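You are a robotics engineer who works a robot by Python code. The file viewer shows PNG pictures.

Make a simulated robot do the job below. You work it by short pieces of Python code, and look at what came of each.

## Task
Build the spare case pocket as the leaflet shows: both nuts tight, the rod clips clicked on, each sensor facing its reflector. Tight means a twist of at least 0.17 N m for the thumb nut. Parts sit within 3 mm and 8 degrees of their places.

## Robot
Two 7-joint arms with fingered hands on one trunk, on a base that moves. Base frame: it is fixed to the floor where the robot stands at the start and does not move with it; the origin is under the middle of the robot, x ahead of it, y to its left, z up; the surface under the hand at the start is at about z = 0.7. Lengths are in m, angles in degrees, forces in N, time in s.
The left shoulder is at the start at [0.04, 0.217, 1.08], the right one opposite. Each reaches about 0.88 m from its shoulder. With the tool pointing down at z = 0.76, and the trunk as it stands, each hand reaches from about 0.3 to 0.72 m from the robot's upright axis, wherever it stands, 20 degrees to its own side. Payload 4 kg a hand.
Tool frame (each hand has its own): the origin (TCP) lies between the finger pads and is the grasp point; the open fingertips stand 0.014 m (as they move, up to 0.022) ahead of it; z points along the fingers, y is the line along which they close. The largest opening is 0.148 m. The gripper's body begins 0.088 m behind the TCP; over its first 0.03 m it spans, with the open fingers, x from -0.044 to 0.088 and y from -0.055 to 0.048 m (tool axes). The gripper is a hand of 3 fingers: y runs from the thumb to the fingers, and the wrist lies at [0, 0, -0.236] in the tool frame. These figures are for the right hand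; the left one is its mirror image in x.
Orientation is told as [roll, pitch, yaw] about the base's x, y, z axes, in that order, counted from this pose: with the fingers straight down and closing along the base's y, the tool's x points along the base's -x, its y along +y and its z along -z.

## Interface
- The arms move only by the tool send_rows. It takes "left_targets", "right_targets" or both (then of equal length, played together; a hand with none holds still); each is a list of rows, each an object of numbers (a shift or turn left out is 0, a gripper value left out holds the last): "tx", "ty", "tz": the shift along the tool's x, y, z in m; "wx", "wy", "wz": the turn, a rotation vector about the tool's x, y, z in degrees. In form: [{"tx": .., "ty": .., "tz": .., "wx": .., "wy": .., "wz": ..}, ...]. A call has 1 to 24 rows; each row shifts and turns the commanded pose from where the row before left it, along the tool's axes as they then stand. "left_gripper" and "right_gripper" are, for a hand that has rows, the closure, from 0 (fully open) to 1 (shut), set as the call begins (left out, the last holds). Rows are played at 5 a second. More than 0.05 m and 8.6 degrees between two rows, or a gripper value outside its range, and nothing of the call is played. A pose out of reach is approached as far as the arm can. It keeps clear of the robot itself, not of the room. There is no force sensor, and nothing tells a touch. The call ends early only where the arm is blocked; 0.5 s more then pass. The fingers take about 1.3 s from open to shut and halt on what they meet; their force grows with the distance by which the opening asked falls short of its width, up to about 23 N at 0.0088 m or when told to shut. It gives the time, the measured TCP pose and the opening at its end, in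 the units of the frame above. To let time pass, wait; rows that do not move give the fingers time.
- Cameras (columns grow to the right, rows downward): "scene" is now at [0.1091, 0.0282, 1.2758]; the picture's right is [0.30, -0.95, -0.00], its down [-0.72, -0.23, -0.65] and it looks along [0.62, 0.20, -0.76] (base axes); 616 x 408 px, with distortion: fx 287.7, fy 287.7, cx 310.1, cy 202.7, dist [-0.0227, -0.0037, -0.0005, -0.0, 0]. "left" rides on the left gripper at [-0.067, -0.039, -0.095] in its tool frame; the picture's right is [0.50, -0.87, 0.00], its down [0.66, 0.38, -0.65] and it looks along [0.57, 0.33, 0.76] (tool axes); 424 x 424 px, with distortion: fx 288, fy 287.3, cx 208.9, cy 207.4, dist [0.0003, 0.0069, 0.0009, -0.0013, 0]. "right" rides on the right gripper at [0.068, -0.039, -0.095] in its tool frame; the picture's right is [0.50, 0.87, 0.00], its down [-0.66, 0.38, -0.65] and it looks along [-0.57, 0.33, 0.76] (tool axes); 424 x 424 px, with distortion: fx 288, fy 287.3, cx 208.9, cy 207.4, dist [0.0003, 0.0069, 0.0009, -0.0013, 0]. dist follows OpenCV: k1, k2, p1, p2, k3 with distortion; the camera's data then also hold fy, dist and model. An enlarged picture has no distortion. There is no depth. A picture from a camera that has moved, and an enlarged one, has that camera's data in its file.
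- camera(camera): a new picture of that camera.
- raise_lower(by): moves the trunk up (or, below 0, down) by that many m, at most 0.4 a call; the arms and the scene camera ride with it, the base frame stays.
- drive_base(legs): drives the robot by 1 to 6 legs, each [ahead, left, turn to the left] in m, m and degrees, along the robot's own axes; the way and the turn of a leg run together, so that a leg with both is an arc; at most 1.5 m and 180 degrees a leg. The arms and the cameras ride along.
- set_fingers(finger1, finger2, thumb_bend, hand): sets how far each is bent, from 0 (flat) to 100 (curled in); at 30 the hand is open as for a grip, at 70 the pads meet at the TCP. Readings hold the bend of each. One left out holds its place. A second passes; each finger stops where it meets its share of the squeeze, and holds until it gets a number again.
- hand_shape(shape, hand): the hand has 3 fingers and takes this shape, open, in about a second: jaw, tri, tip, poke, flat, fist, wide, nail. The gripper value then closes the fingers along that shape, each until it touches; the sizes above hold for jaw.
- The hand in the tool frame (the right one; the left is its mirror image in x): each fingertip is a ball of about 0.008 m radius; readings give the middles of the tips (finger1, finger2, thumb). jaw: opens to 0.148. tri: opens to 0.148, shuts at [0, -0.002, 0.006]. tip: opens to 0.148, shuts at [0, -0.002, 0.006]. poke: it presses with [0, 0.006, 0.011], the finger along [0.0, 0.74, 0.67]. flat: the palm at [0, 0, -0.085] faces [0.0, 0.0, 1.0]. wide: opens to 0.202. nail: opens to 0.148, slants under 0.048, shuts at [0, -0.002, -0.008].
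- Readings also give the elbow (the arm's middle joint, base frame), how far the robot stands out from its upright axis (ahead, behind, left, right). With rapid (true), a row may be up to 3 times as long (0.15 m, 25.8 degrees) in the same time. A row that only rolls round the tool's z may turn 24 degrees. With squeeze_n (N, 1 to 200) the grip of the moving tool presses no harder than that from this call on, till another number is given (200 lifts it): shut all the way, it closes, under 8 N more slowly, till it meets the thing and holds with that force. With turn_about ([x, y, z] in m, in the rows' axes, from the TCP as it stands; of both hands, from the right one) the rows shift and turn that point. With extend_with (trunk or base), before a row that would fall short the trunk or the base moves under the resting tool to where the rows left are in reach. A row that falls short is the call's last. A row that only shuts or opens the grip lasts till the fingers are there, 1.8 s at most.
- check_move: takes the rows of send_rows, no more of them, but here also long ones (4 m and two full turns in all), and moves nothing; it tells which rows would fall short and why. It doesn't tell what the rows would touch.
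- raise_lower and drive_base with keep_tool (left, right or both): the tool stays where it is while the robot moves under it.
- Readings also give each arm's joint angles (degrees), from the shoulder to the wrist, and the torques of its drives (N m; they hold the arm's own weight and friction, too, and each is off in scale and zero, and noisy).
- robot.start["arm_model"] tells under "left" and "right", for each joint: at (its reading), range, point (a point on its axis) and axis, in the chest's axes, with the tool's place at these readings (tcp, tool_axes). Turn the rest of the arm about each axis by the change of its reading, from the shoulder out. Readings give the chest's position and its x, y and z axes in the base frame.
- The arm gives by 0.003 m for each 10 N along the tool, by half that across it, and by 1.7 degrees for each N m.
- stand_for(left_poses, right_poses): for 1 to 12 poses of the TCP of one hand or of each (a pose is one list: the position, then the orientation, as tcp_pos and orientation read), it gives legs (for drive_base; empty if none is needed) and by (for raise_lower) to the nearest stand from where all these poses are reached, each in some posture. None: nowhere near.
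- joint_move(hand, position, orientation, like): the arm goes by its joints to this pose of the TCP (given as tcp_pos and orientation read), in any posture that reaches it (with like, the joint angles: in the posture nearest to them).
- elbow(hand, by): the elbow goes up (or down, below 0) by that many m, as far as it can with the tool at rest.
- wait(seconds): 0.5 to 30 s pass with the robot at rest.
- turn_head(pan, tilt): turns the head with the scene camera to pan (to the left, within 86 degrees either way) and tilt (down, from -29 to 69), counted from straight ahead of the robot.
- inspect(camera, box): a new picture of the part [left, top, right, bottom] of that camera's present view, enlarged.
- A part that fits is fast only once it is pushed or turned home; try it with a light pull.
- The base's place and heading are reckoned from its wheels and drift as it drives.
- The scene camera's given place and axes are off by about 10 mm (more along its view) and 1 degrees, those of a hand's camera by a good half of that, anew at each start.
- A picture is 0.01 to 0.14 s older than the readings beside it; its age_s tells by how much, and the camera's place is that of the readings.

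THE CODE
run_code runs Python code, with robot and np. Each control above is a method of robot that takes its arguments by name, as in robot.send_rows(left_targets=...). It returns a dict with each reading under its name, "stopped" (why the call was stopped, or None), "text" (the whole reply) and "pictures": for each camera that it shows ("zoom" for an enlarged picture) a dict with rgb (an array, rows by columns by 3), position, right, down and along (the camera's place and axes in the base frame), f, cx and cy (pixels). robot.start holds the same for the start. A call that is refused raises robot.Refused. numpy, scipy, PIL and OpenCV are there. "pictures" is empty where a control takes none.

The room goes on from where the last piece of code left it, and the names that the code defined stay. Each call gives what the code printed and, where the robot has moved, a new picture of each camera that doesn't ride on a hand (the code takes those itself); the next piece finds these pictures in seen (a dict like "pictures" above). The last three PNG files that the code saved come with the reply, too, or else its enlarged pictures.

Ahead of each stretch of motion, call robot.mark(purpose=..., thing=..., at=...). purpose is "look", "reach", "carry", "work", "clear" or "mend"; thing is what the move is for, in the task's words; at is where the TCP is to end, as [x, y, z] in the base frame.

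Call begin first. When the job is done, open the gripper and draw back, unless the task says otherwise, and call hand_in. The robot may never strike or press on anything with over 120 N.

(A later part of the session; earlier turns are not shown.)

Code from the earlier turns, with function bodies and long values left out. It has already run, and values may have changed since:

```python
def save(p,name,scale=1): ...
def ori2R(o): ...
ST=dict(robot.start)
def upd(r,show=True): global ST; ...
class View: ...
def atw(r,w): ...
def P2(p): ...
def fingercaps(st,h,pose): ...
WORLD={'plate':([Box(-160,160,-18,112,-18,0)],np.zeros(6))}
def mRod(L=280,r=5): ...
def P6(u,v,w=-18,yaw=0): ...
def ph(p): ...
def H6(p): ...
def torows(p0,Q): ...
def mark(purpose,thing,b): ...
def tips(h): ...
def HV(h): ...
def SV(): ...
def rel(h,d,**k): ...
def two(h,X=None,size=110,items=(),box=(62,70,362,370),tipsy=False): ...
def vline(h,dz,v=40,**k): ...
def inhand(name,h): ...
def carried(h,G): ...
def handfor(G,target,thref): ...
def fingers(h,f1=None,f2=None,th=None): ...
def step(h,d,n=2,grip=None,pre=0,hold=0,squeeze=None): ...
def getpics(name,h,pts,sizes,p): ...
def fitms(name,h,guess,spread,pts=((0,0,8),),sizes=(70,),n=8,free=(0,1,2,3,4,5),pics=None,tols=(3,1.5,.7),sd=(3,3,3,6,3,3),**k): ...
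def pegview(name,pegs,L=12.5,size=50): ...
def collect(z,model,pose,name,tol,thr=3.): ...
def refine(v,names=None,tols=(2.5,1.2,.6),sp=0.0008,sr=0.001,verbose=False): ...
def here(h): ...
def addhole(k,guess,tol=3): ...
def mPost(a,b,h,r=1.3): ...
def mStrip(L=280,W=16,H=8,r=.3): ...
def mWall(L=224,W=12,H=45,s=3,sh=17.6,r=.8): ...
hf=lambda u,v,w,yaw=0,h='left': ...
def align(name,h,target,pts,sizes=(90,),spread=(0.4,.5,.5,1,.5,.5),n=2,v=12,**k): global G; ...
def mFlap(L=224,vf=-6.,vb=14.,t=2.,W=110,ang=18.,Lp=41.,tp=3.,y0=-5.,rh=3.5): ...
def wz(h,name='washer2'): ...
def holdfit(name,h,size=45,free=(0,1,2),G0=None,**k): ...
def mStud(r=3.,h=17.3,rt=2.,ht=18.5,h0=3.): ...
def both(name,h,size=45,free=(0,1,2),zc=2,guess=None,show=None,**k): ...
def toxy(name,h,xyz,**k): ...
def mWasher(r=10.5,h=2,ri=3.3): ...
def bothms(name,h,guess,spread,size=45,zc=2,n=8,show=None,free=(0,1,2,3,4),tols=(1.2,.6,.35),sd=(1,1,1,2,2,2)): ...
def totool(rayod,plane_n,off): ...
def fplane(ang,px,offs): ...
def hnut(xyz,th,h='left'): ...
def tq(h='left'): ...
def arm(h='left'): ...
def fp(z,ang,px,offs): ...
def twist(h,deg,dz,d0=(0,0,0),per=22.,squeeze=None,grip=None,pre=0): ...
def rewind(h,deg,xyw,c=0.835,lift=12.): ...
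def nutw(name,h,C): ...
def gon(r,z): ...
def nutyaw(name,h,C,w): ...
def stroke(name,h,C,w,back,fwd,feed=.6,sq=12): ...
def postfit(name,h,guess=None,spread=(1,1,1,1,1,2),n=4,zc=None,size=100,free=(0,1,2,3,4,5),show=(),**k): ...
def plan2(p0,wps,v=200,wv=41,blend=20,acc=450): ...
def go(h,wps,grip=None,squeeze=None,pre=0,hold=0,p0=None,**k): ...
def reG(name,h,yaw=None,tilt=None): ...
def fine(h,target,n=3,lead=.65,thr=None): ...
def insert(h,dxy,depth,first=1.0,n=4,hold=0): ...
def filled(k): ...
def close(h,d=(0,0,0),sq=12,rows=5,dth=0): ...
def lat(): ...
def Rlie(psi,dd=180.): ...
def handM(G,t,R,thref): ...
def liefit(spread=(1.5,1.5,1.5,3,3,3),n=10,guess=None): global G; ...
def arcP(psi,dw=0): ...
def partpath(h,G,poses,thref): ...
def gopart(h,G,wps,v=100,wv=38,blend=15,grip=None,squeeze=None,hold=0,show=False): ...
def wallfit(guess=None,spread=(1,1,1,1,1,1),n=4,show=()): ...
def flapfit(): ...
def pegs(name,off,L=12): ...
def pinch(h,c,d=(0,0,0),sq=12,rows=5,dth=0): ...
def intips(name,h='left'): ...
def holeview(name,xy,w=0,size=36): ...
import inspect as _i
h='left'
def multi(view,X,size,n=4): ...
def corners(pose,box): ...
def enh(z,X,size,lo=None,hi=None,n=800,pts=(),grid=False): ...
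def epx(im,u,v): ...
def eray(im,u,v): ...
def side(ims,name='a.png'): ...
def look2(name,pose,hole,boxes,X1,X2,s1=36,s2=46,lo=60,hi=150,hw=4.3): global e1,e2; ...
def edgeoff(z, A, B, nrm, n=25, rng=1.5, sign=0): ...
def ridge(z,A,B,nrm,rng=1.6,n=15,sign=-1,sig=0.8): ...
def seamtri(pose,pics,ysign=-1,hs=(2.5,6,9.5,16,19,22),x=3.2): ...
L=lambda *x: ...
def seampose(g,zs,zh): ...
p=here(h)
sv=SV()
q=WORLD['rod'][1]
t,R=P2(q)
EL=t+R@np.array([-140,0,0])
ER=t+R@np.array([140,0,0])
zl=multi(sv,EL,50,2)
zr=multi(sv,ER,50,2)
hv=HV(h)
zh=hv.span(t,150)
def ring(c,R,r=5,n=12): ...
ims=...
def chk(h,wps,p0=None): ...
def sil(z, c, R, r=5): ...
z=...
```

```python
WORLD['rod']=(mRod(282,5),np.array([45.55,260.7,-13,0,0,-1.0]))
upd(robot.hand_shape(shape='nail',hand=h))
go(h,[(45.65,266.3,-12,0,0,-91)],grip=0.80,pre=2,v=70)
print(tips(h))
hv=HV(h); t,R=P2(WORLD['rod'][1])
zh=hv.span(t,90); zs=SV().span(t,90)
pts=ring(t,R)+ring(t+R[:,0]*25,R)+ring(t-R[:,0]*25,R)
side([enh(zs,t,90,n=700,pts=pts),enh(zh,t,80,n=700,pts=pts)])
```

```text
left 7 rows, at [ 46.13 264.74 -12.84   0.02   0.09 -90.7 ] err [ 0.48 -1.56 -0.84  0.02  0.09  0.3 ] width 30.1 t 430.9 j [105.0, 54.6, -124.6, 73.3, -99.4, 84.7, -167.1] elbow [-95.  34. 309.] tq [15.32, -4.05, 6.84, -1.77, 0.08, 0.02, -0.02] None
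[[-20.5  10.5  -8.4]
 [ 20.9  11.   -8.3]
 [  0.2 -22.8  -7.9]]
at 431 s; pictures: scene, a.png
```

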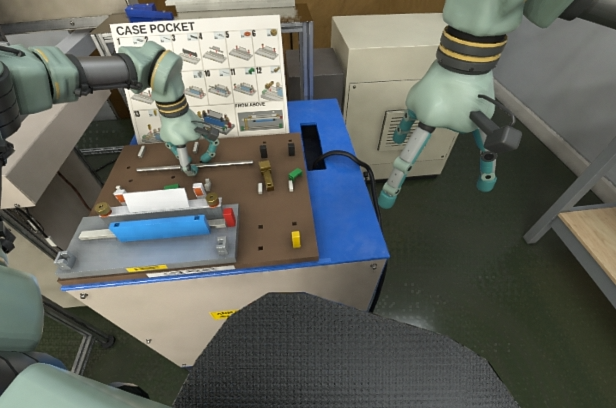

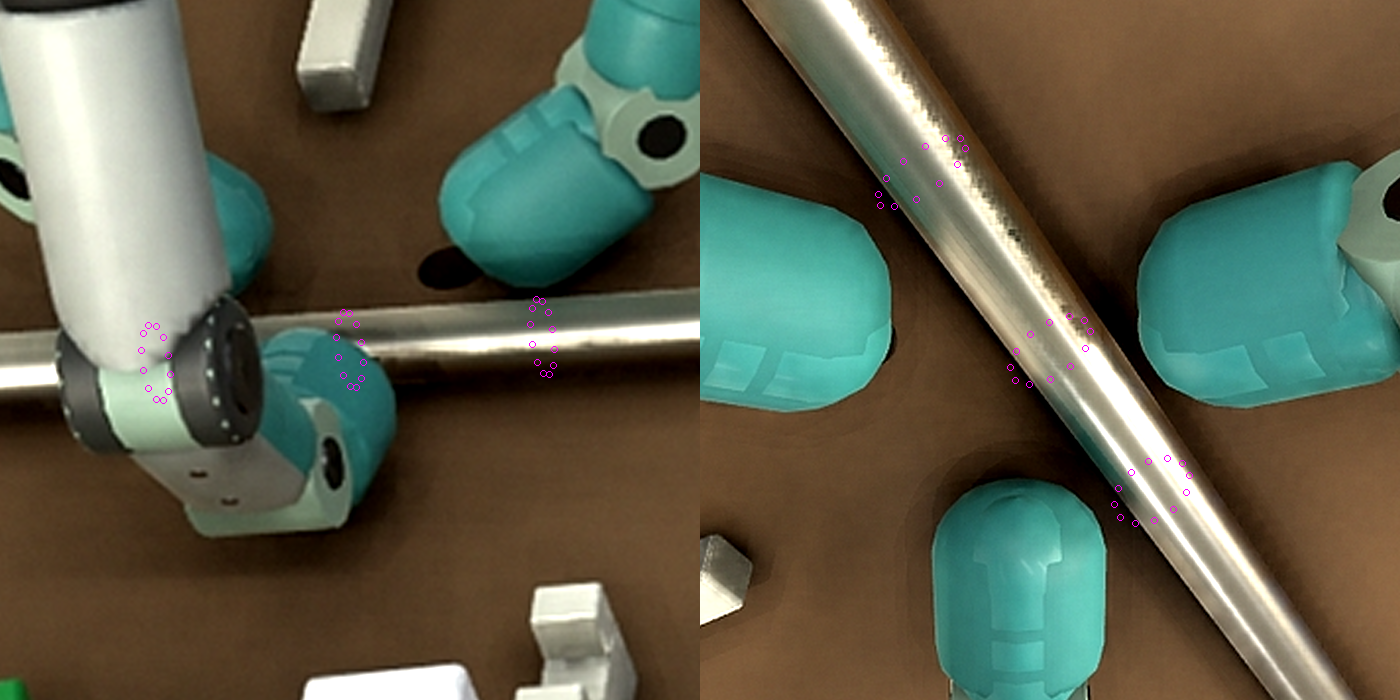

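```python
l=robot.camera(camera='left')['pictures']['left']
print(l['position'],hv.pos, zh['position'], hv.hp)
Rt=ori2R(ST['left_orientation']); print(np.array(ST['left_tcp_pos'])+Rt@np.array([-0.067,-0.039,-0.095]))
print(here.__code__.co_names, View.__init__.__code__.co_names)
print(hv.d, hv.pose()[0])
t0,R0=ph(here(h)); print(R0.T@(hv.pose()[0]-t0))
side([enh(zs,t,90,n=700,pts=pts),enh(zh,t,80,n=700,pts=pts)])
```

```text
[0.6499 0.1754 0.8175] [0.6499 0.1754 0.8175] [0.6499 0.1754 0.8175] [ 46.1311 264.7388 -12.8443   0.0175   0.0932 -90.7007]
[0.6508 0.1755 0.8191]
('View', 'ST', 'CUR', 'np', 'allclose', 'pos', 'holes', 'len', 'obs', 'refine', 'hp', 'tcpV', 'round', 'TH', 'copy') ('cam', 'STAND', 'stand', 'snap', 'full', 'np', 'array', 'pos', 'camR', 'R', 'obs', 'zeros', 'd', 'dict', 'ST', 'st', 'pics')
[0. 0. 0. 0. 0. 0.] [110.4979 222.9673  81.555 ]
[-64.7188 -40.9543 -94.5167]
at 431 s; pictures: a.png
```

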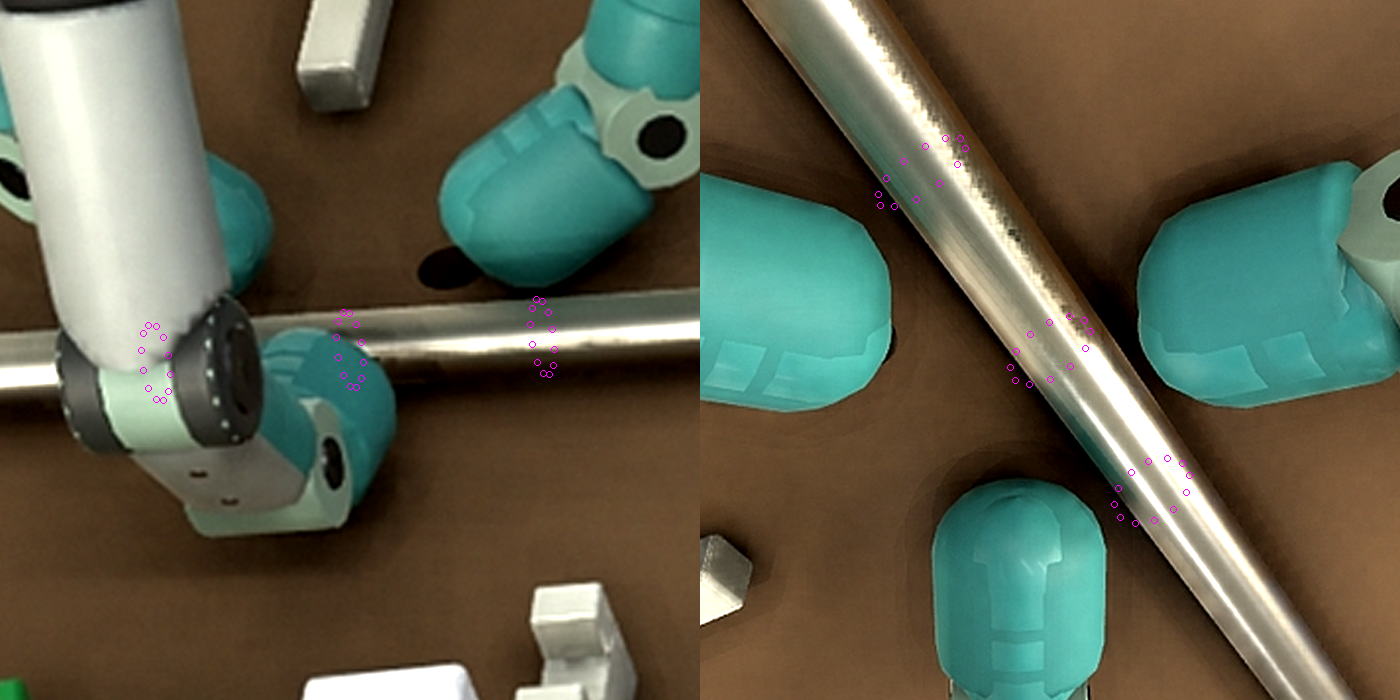

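```python
tq0=np.array(ST['left_joint torques'])
step(h,(-0.3,-0.4,-7.2),n=2)
print(tips(h).tolist(), np.array(ST['left_joint torques'])-tq0)
close(h,sq=6,rows=8)
print(ST['left_width'])
hv=HV(h); zh=hv.span(t,90); zs=SV().span(t,90)
side([enh(zs,t,90,n=700,pts=pts),enh(zh,t,80,n=700,pts=pts)])
```

```text
left step [-0.3 -0.4 -7.2  0.   0.   0. ] at [ 45.61 266.23 -17.62  -0.02   0.05 -90.82] moved [-0.52  1.49 -4.77 -0.04 -0.05 -0.12] width 30.0 t 431.6
[[-19.099999999999998, 12.200000000000001, -8.3], [20.9, 11.0, -8.3], [0.2, -22.8, -7.9]] [-1.05  0.14 -0.65  0.77  0.02  0.05  0.08]
closed at [ 45.87 266.08 -17.51  -0.01   0.05 -90.88] width 8.1 tips [[-7.3, 2.9, -8.7], [6.8, 3.9, -7.6], [0.1, -18.5, -8.5]] t 433.5
0.0081
at 434 s; pictures: scene, a.png
```

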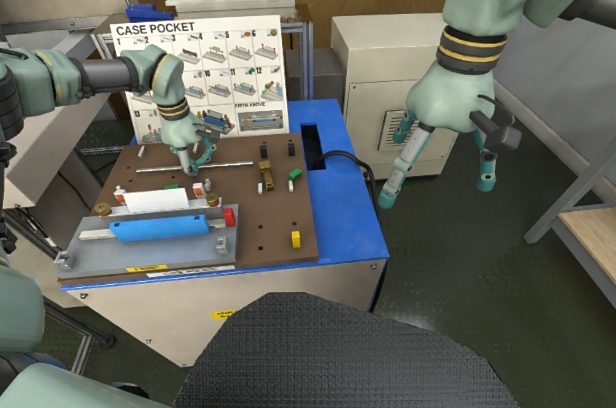

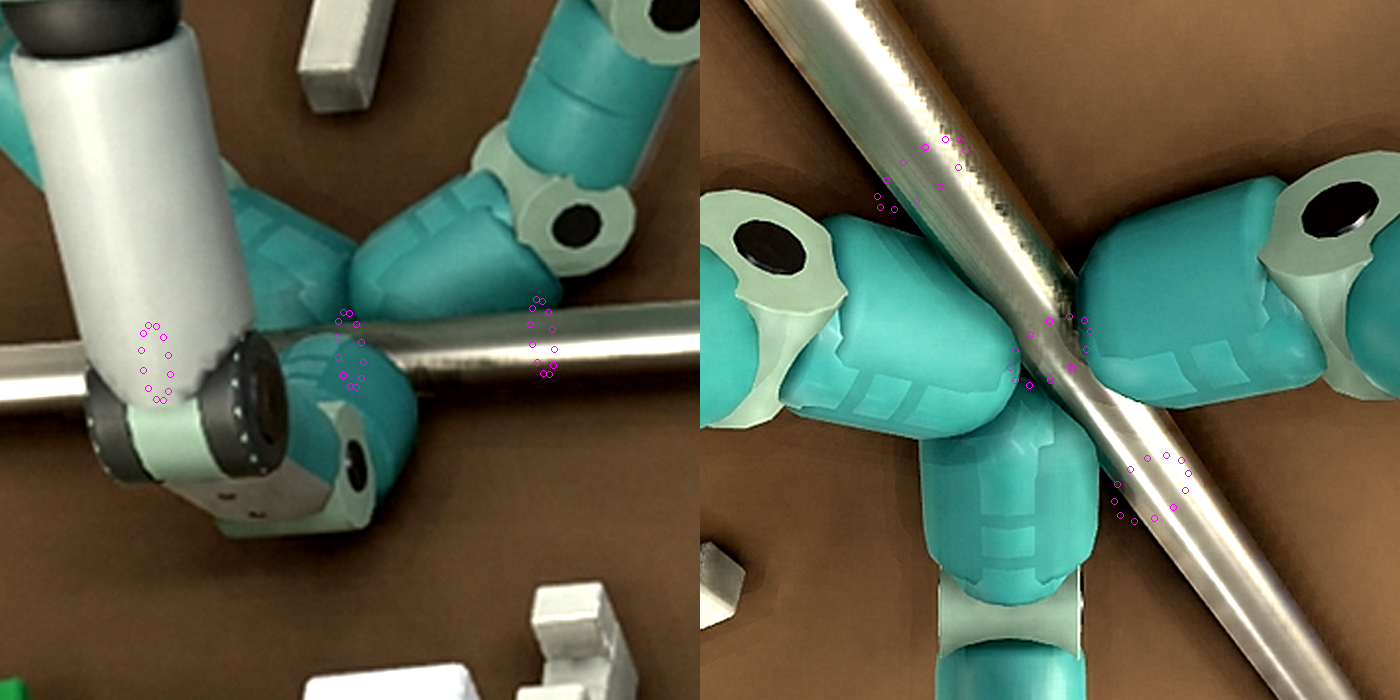

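```python
mark('carry','rod',(0,7,14))
step(h,(0,0,18),n=3)
print(tips(h).tolist())
sv=SV(); hv=HV(h)
p=here(h); c=np.array([45.55,258.8,p[2]+4.8])
EL=c+R@np.array([-141,0,0]); ER=c+R@np.array([141,0,0])
zl=multi(sv,EL,50,2); zr=multi(sv,ER,50,2); zh=hv.span(c,110)
side([enh(zl,EL,60,n=500,pts=ring(EL,R)),enh(zr,ER,60,n=500,pts=ring(ER,R)),enh(zh,c,90,n=500,pts=ring(c,R)+ring(c+R[:,0]*30,R)+ring(c-R[:,0]*30,R))])
```

```text
left step [ 0.  0. 18.  0.  0.  0.] at [ 45.41 266.14   0.01   0.14   0.08 -90.84] moved [-0.46  0.05 17.51  0.15  0.03  0.04] width 6.6 t 434.6
[[-6.8999999999999995, 4.2, -7.6], [6.8, 3.9, -7.6], [0.1, -15.7, -8.200000000000001]]
at 435 s; pictures: scene, a.png
```

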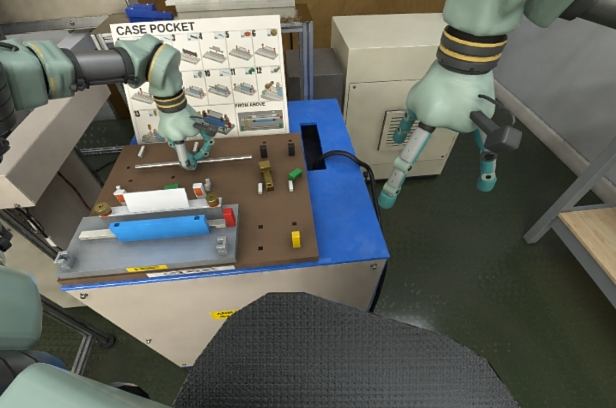

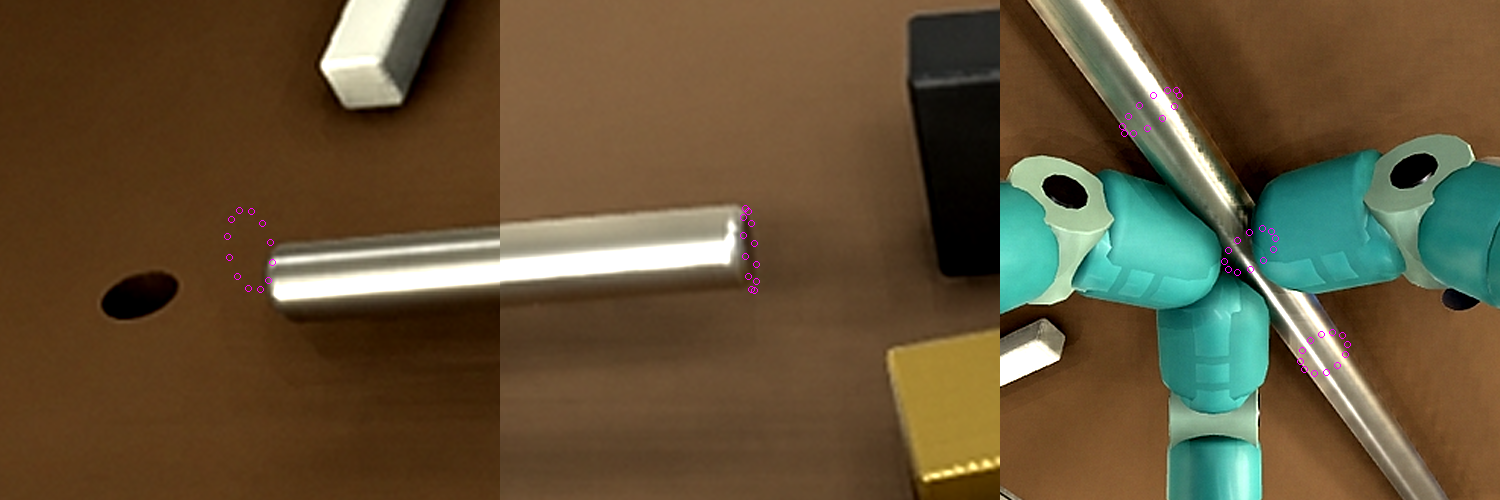

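```python
zh2=multi(hv,c,45,2); zs2=multi(sv,c,60,2)
side([enh(zs2,c,50,n=750),enh(zh2,c,40,n=750)])
t0,R0=ph(here(h))
# rod axis from the two silhouettes in the hand camera (diameter known)
def rodline(z,c,R,xs,rng=3,r=5):
    out=[]
    for x in xs:
        cc=c+R[:,0]*x; s,d=sil(z,cc,R)
        a=edgeoff(z,cc-R[:,0]*4+s*r,cc+R[:,0]*4+s*r,s,rng=rng,sign=-1); b=edgeoff(z,cc-R[:,0]*4-s*r,cc+R[:,0]*4-s*r,-s,rng=rng,sign=-1)
        out.append((x,s.round(2).tolist(),a[:2],b[:2]))
    return out
for o in rodline(zh,c,R,(-60,-40,20,35)): print(o)
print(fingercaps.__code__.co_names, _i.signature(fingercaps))
```

```text
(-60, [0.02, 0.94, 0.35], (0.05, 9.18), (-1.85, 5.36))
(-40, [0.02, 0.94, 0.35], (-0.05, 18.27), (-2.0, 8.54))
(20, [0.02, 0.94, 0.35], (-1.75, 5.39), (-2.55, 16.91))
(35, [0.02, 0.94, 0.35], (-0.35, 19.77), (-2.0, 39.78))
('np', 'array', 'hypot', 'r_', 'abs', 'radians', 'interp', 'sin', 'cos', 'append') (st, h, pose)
at 435 s; pictures: a.png
```

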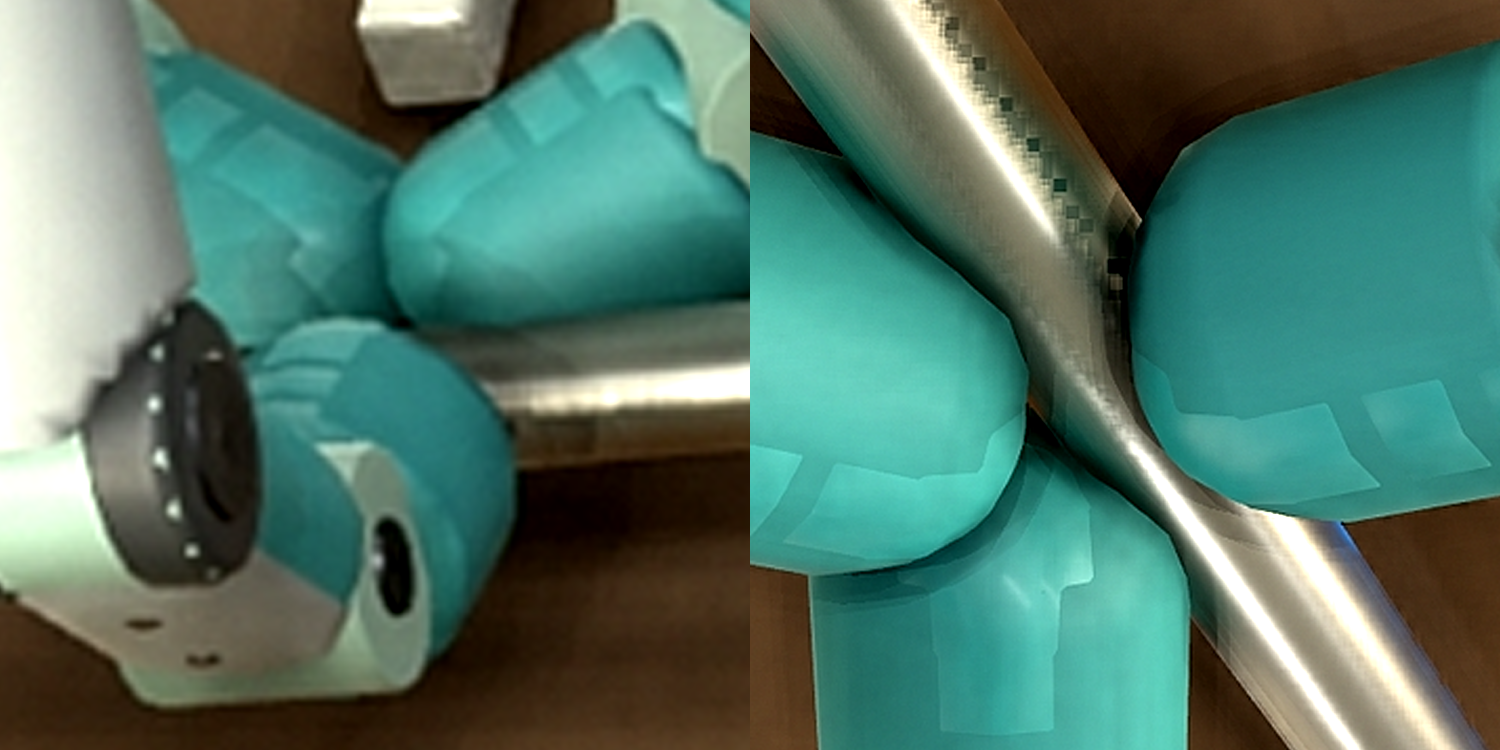

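```python
def rodoffs(c,R,hv,sv):
    zh=multi(hv,c,110,2); zl=multi(sv,c-R[:,0]*141,50,2); zr=multi(sv,c+R[:,0]*141,50,2); o=[]
    for z,x,rng in ((zh,-40,1.5),(zh,35,1.5),(zl,-125,7),(zr,125,3)):
        cc=c+R[:,0]*x; s,d=sil(z,cc,R)
        o.append(edgeoff(z,cc-R[:,0]*4+s*5,cc+R[:,0]*4+s*5,s,rng=rng,sign=-1)[0])
    return o,(zl,zr,zh)
o0,_=rodoffs(c,R,hv,sv); print(o0,tips(h).tolist())
upd(robot.wait(seconds=2))
o1,(zl,zr,zh)=rodoffs(c,R,HV(h),SV()); print(o1,tips(h).tolist(),here(h),ST['left_width'])
side([enh(zl,EL,60,n=500,pts=ring(EL,R)),enh(zr,ER,60,n=500,pts=ring(ER,R)),enh(zh,c,90,n=500,pts=ring(c,R)+ring(c+R[:,0]*30,R)+ring(c-R[:,0]*30,R))])
```

```text
[-0.05, -0.35, -5.85, 0.25] [[-6.8999999999999995, 4.2, -7.6], [6.8, 3.9, -7.6], [0.1, -15.7, -8.200000000000001]]
[-0.05, -0.35, -6.0, 0.35] [[-6.8999999999999995, 4.2, -7.6], [6.8, 3.9, -7.6], [0.1, -15.7, -8.200000000000001]] [ 45.5572 266.1945  -0.1121   0.105    0.0814 -90.8114] 0.0066
at 437 s; pictures: scene, a.png
```

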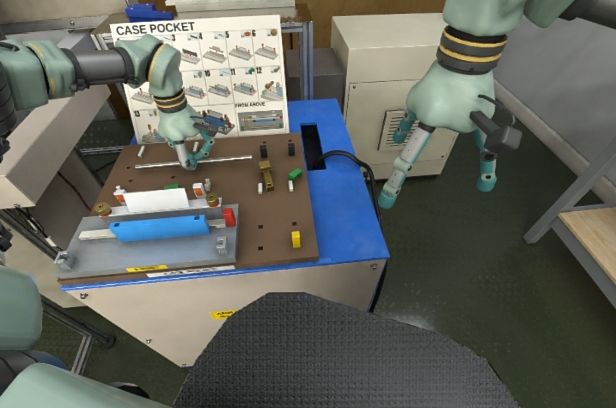

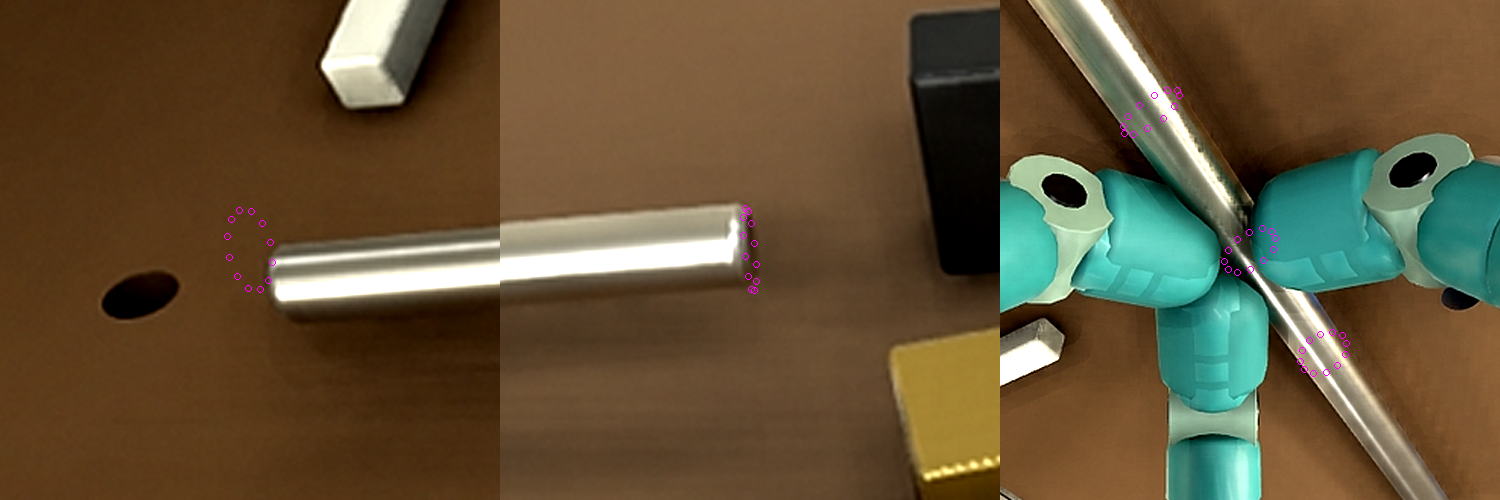

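```python
def mRodFit(pose0,zl,zr,zh,L=282,hoff=None,verbose=True):
    # pose: centre u,v,w, pitch (w per u, deg), yaw(deg); measures silhouettes and ends, solves by least squares
    def axes(p):
        a=np.array([np.cos(np.radians(p[4])),np.sin(np.radians(p[4])),np.tan(np.radians(p[3]))]); a/=np.linalg.norm(a)
        y=np.cross([0,0,1],a); y/=np.linalg.norm(y); return np.c_[a,y,np.cross(a,y)]
    return axes
axes=mRodFit(None,None,None,None)
eL=enh(zl,EL,50,n=700); eR=enh(zr,ER,50,n=700); side([eL,eR])
```

```text
at 437 s; pictures: a.png
```

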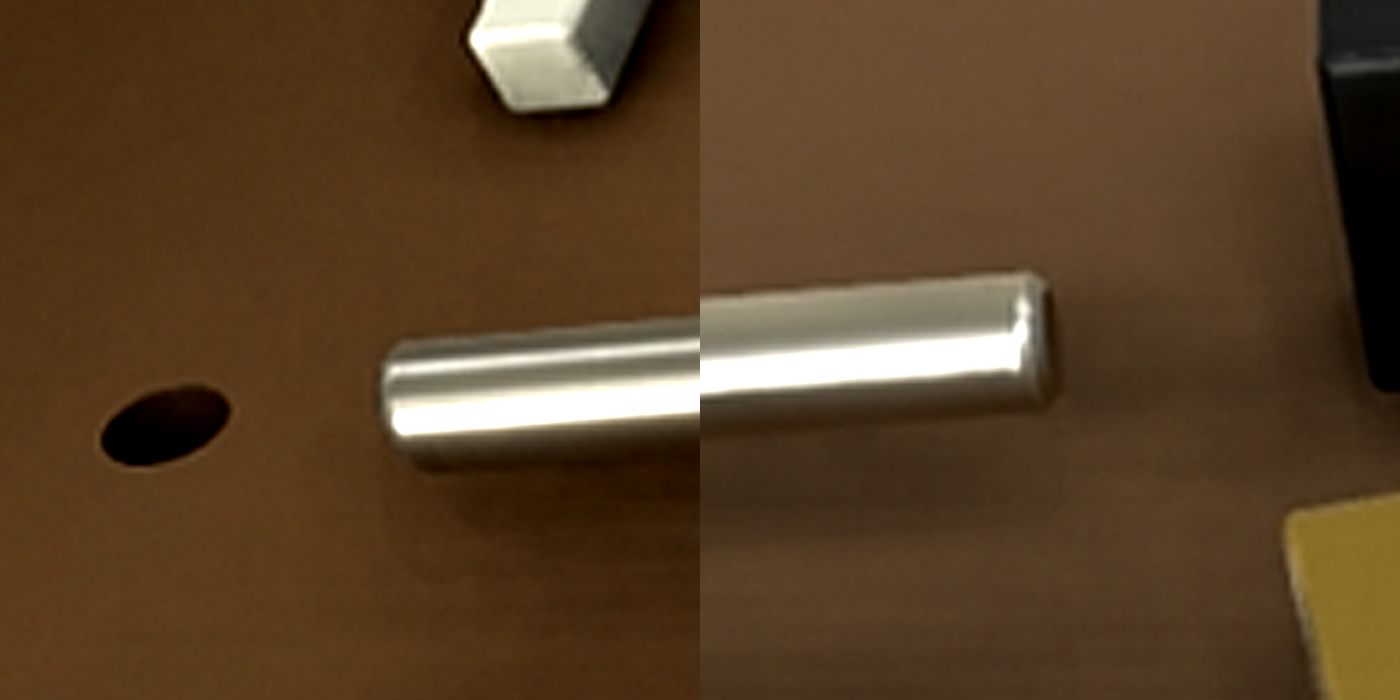

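```python
rL=eray(eL,413,406); rR=eray(eR,343,338)
for w in (-13,-10,-7,-4,-1,2): print(w,atw(rL,w).round(1))
for w in (0,3,6,9): print(w,atw(rR,w).round(1))
side([eL,eR])
```

```text
-13 [-103.1  276.1  -13. ]
-10 [-100.7  272.4  -10. ]
-7 [-98.3 268.7  -7. ]
-4 [-95.9 265.1  -4. ]
-1 [-93.6 261.4  -1. ]
2 [-91.2 257.7   2. ]
0 [185.1 263.7   0. ]
3 [185.7 260.    3. ]
6 [186.2 256.3   6. ]
9 [186.8 252.6   9. ]
at 437 s; pictures: a.png
```

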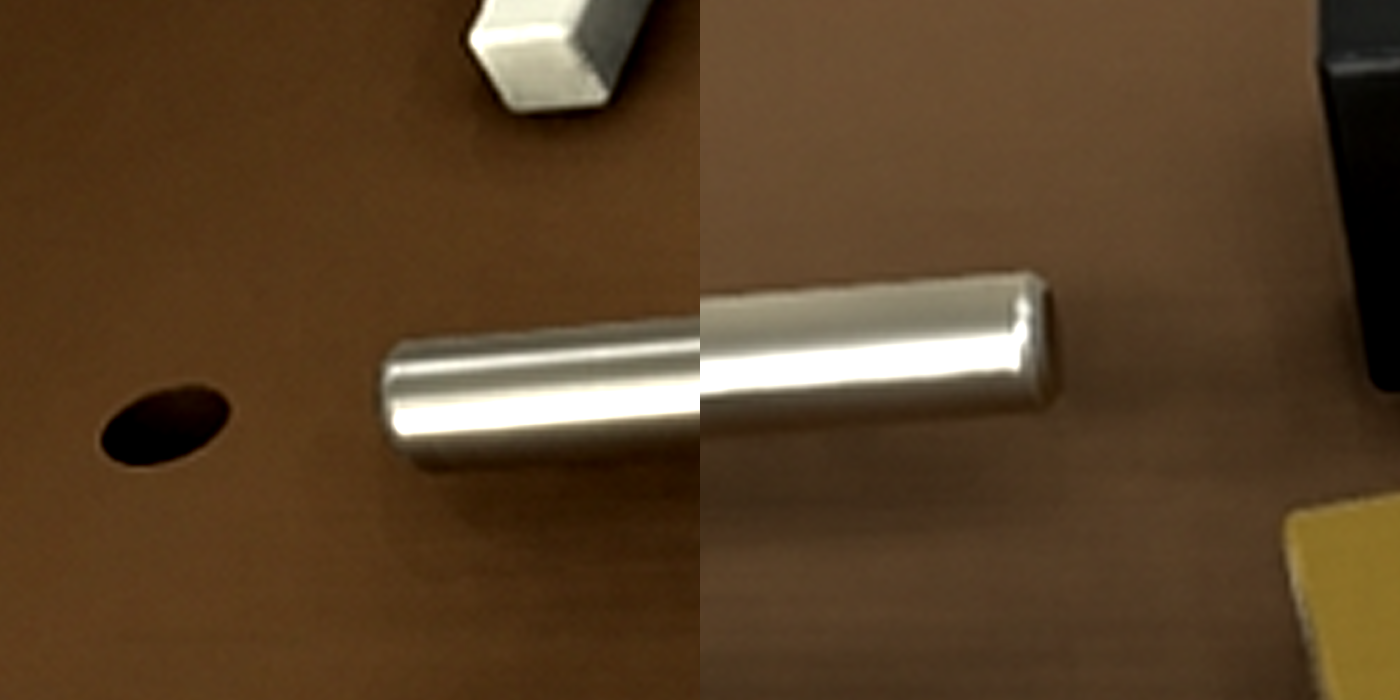

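```python
go(h,[(45.4,263,30,0,0.5,-89.5),(40,200,104,0,1.6,-83),(10,55,106,0,1.6,-86),(0.5,6,82,0,1.6,-89.5),(0.5,5.9,42,0,1.6,-89.5)],v=[70,120,130,110,70],blend=[20,30,25,14],acc=220)
print(tips(h).tolist())
sv=SV(); hv=HV(h); p=here(h); c=np.array([0,0,p[2]]); R=np.eye(3)
EL=c-R[:,0]*141; ER=c+R[:,0]*141
zl=multi(sv,EL-[0,0,12],60,2); zr=multi(sv,ER-[0,0,12],60,2); zh=multi(hv,c,140,2)
side([enh(zl,EL-[0,0,12],70,n=500,pts=ring(EL,R)),enh(zr,ER-[0,0,12],70,n=500,pts=ring(ER,R)),enh(zh,c,120,n=500,pts=ring(c,R)+ring(c+R[:,0]*30,R)+ring(c-R[:,0]*30,R))])
l=robot.camera(camera='left')['pictures']['left']; save(l,'b.png',2)
```

```text
left 18 rows, at [ -0.25   4.97  40.53  -0.22   1.61 -89.64] err [-0.75 -0.93 -1.47 -0.22  0.01 -0.14] width 6.6 t 440.6 j [134.2, 89.1, -130.2, 137.6, -125.2, 114.8, -144.8] elbow [-249. -111.  268.] tq [5.91, -9.71, 6.47, -0.62, -0.03, 0.08, -0.06] None
[[-6.8999999999999995, 4.2, -7.6], [6.8, 3.9, -7.6], [0.1, -15.7, -8.200000000000001]]
at 441 s; pictures: scene, a.png, b.png
```

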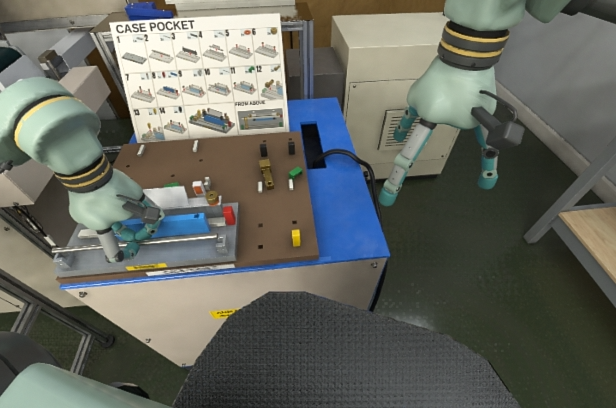

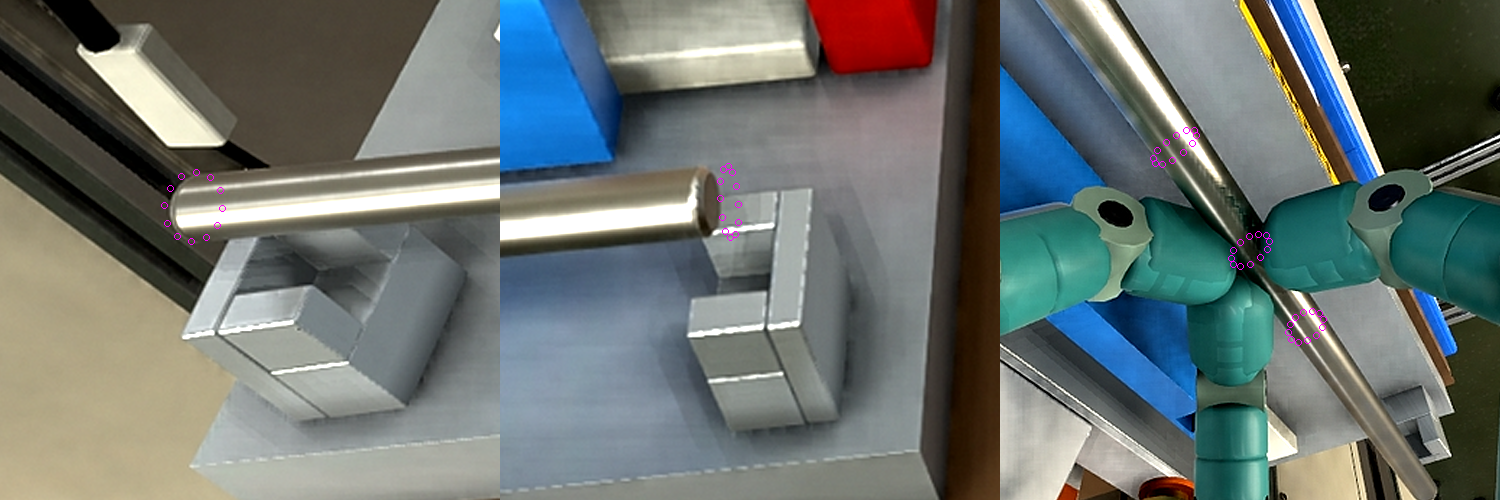

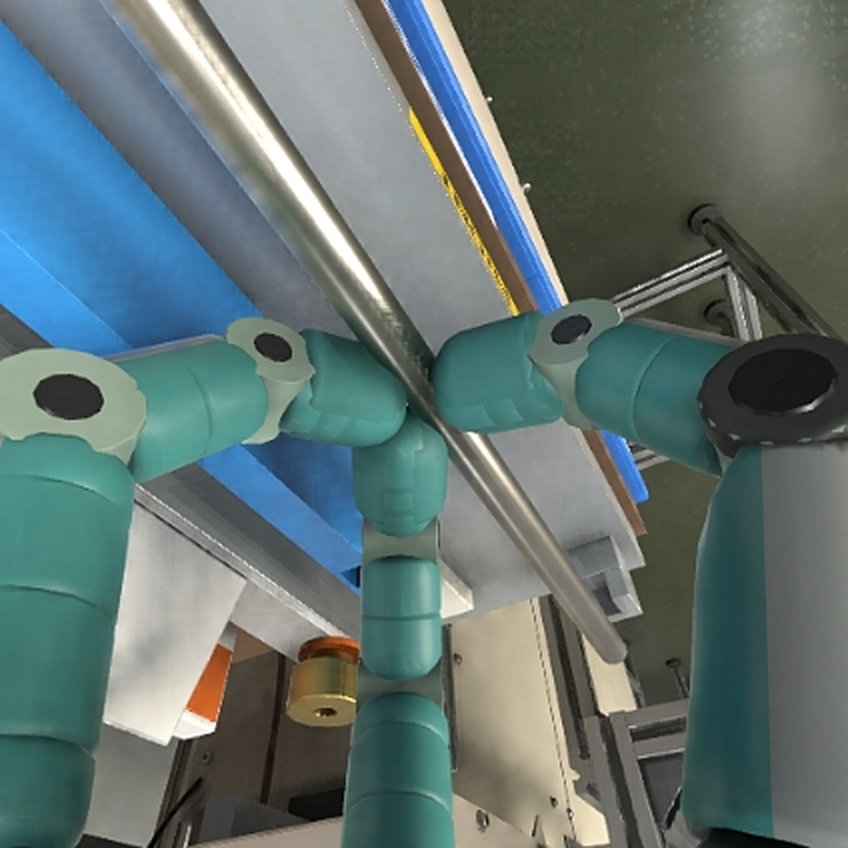

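```python
zhe=multi(hv,EL-[0,0,12],70,2)
def rodpts(p,L=282):
    R=axes(p); c=np.array(p[:3]); return c,R,c-R[:,0]*L/2,c+R[:,0]*L/2
pr=np.array([-1.5,-1.0,40.5,0,0])
c,R,EL,ER=rodpts(pr)
hc=corners(WORLD['holder1'][1],(-8,8,-12,12,26,26))
eL=enh(zl,EL,36,n=500,pts=ring(EL,R)); eR=enh(zr,ER,36,n=500,pts=ring(ER,R)); eH=enh(zhe,EL-[0,0,10],60,n=500,pts=ring(EL,R)+hc)
side([eL,eR,eH])
for z,xs in ((zh,(-70,-45,25,45,65)),(zhe,(-130,-105)),(zl,(-130,-100)),(zr,(100,130))):
    for o in rodline(z,c,R,xs,rng=2.5): print(z['cam'],o)
```

```text
left (-70, [-0.0, 0.94, 0.35], (-1.15, 4.22), (-2.25, 5.83))
left (-45, [-0.0, 0.94, 0.35], (-1.55, 9.44), (-2.35, 10.48))
left (25, [-0.0, 0.94, 0.35], (-2.5, 14.5), (-1.9, 27.09))
left (45, [-0.0, 0.94, 0.35], (0.1, 8.06), (-1.65, 29.44))
left (65, [-0.0, 0.94, 0.35], (-0.05, 13.23), (-1.6, 16.79))
left (-130, [-0.0, 0.94, 0.35], (1.55, 2.06), (-1.55, 8.77))
left (-105, [-0.0, 0.94, 0.35], (1.1, 20.84), (2.5, 7.42))
scene (-130, [-0.0, 0.81, 0.59], (-1.25, 14.43), (-2.5, 7.04))
scene (-100, [-0.0, 0.81, 0.59], (-1.2, 18.61), (-2.5, 7.47))
scene (100, [-0.0, 0.81, 0.59], (1.2, 12.11), (-2.5, 5.2))
scene (130, [-0.0, 0.81, 0.59], (-2.5, 2.09), (-2.5, 4.25))
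at 441 s; pictures: a.png
```

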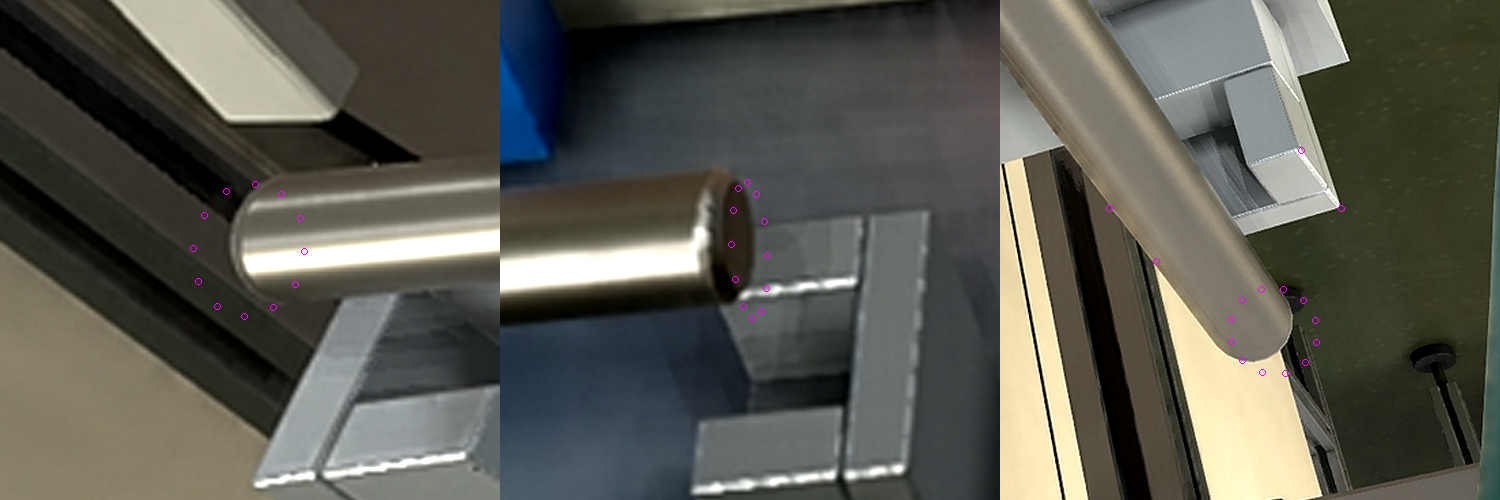

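```python
def tri2(rs):
    A=np.zeros((3,3)); b=np.zeros(3)
    for o,d in rs:
        d=d/np.linalg.norm(d); M=np.eye(3)-np.outer(d,d); A+=M; b+=M@o
    X=np.linalg.solve(A,b); return X,[round(float(np.linalg.norm(np.cross(X-o,d/np.linalg.norm(d)))),2) for o,d in rs]
rL=eray(eL,282,238); rR=eray(eR,233,236); rH=eray(eH,253,318)
print(tri2([rL,rH]))
for w in (38,40,42,44): print(atw(rL,w).round(1),atw(rH,w).round(1),atw(rR,w).round(1))
print(hv.d, edgeoff(zh,(-40,-18,0),(40,-18,0),(0,1,0),rng=2),edgeoff(zhe,(-150,-18,0),(-120,-18,0),(0,1,0),rng=2))
eA=enh(zh,c+R[:,0]*55,50,n=700,pts=ring(c+R[:,0]*55,R)+ring(c+R[:,0]*70,R)+ring(c+R[:,0]*40,R)); eB=enh(zh,c-R[:,0]*55,50,n=700,pts=ring(c-R[:,0]*55,R)+ring(c-R[:,0]*70,R)+ring(c-R[:,0]*40,R))
side([eA,eB])
```

```text
(array([-142.1237,    0.9006,   38.7936]), [0.17, 0.17])
[-143.1    1.7   38. ] [-143.6    1.    38. ] [137.3   2.2  38. ]
[-141.1    0.2   40. ] [-139.2    0.3   40. ] [138.    0.8  40. ]
[-139.1   -1.3   42. ] [-134.7   -0.5   42. ] [138.6  -0.7  42. ]
[-137.1   -2.7   44. ] [-130.3   -1.2   44. ] [139.2  -2.2  44. ]
[ 0.0006  0.0008  0.0002  0.     -0.0001 -0.    ] (-2.0, 8.41, 81) (-0.05, 7.36, 81)
at 441 s; pictures: a.png
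```

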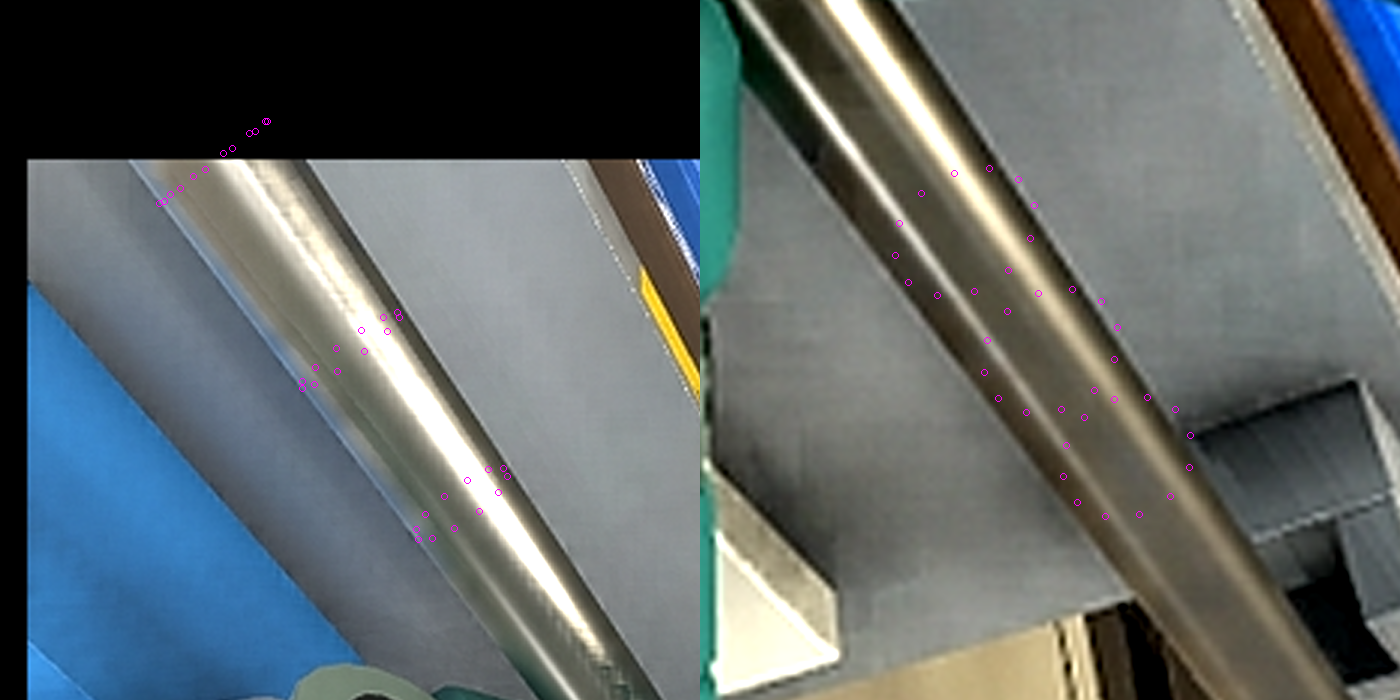

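```python
rp=robot.camera(camera='right')['pictures']['right']; save(rp,'a.png',2)
```

```text
at 441 s; pictures: a.png
```

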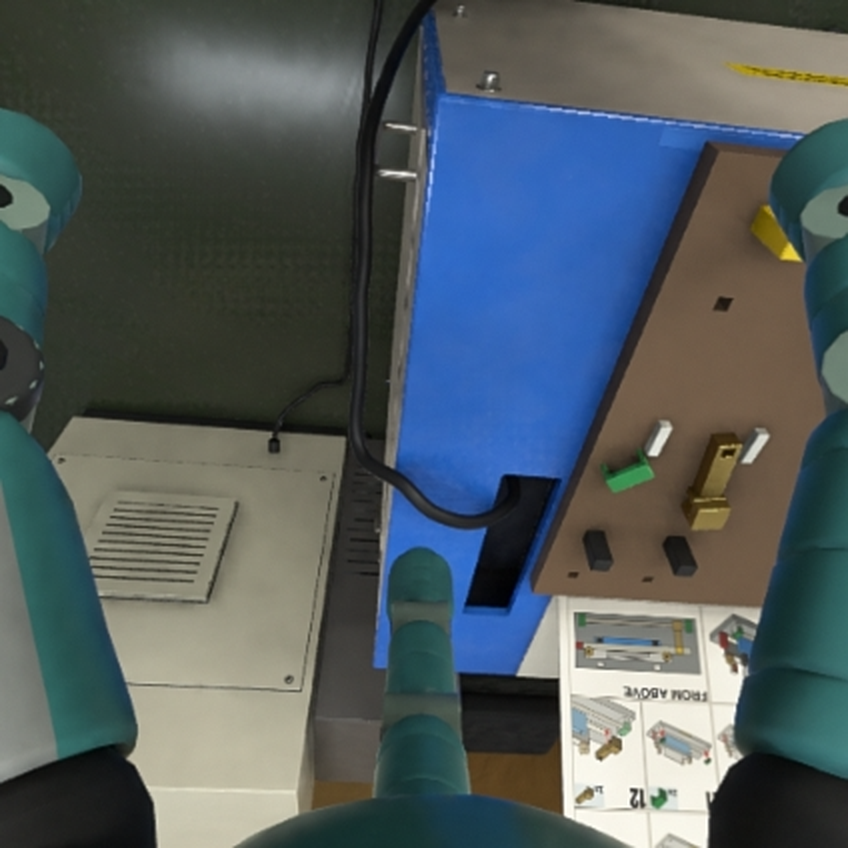

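```python
WORLD['rod']=(WORLD['rod'][0],np.array([-1.1,-1.5,42.5,0,-1.5,-1.0]))
G=inhand('rod',h)
gopart(h,G,[(0,0,33.5,0,0,0)],v=25,wv=5)
g=carried(h,G); print(g,tips(h).tolist())
def rodlook(g,size=44):
    global c,R,EL,ER,eL,eR,eH,zl,zr,zh,zhe,hv
    sv=SV(); hv=HV(h); c,R=P2(g); EL=c-R[:,0]*141; ER=c+R[:,0]*141
    zl=multi(sv,EL,60,2); zr=multi(sv,ER,60,2); zh=multi(hv,c+R[:,0]*45,70,2); zhe=multi(hv,EL,70,2)
    eL=enh(zl,EL,size,n=500,pts=ring(EL,R)); eR=enh(zr,ER,size,n=500,pts=ring(ER,R)); eH=enh(zhe,EL,size*1.2,n=500,pts=ring(EL,R))
    side([eL,eR,eH])
    side([enh(zh,c+R[:,0]*45,50,n=700,pts=ring(c+R[:,0]*45,R)+ring(c+R[:,0]*60,R)+ring(c+R[:,0]*30,R))],'b.png')
rodlook(g)
```

```text
left 2 rows, at [  0.76   7.19  31.61  -0.13   3.11 -88.94] err [ 0.08  0.71  0.1   0.15  0.01 -0.3 ] width 6.6 t 441.4 j [132.2, 87.2, -131.3, 137.5, -126.0, 112.6, -141.7] elbow [-247. -104.  272.] tq [6.12, -10.02, 6.44, -0.47, 0.04, 0.03, -0.04] None
[ 0.048   0.7086 33.5883  0.1331  0.0064 -0.3082] [[-6.8999999999999995, 4.2, -7.6], [6.8, 3.9, -7.6], [0.1, -15.7, -8.200000000000001]]
at 441 s; pictures: scene, a.png, b.png
```

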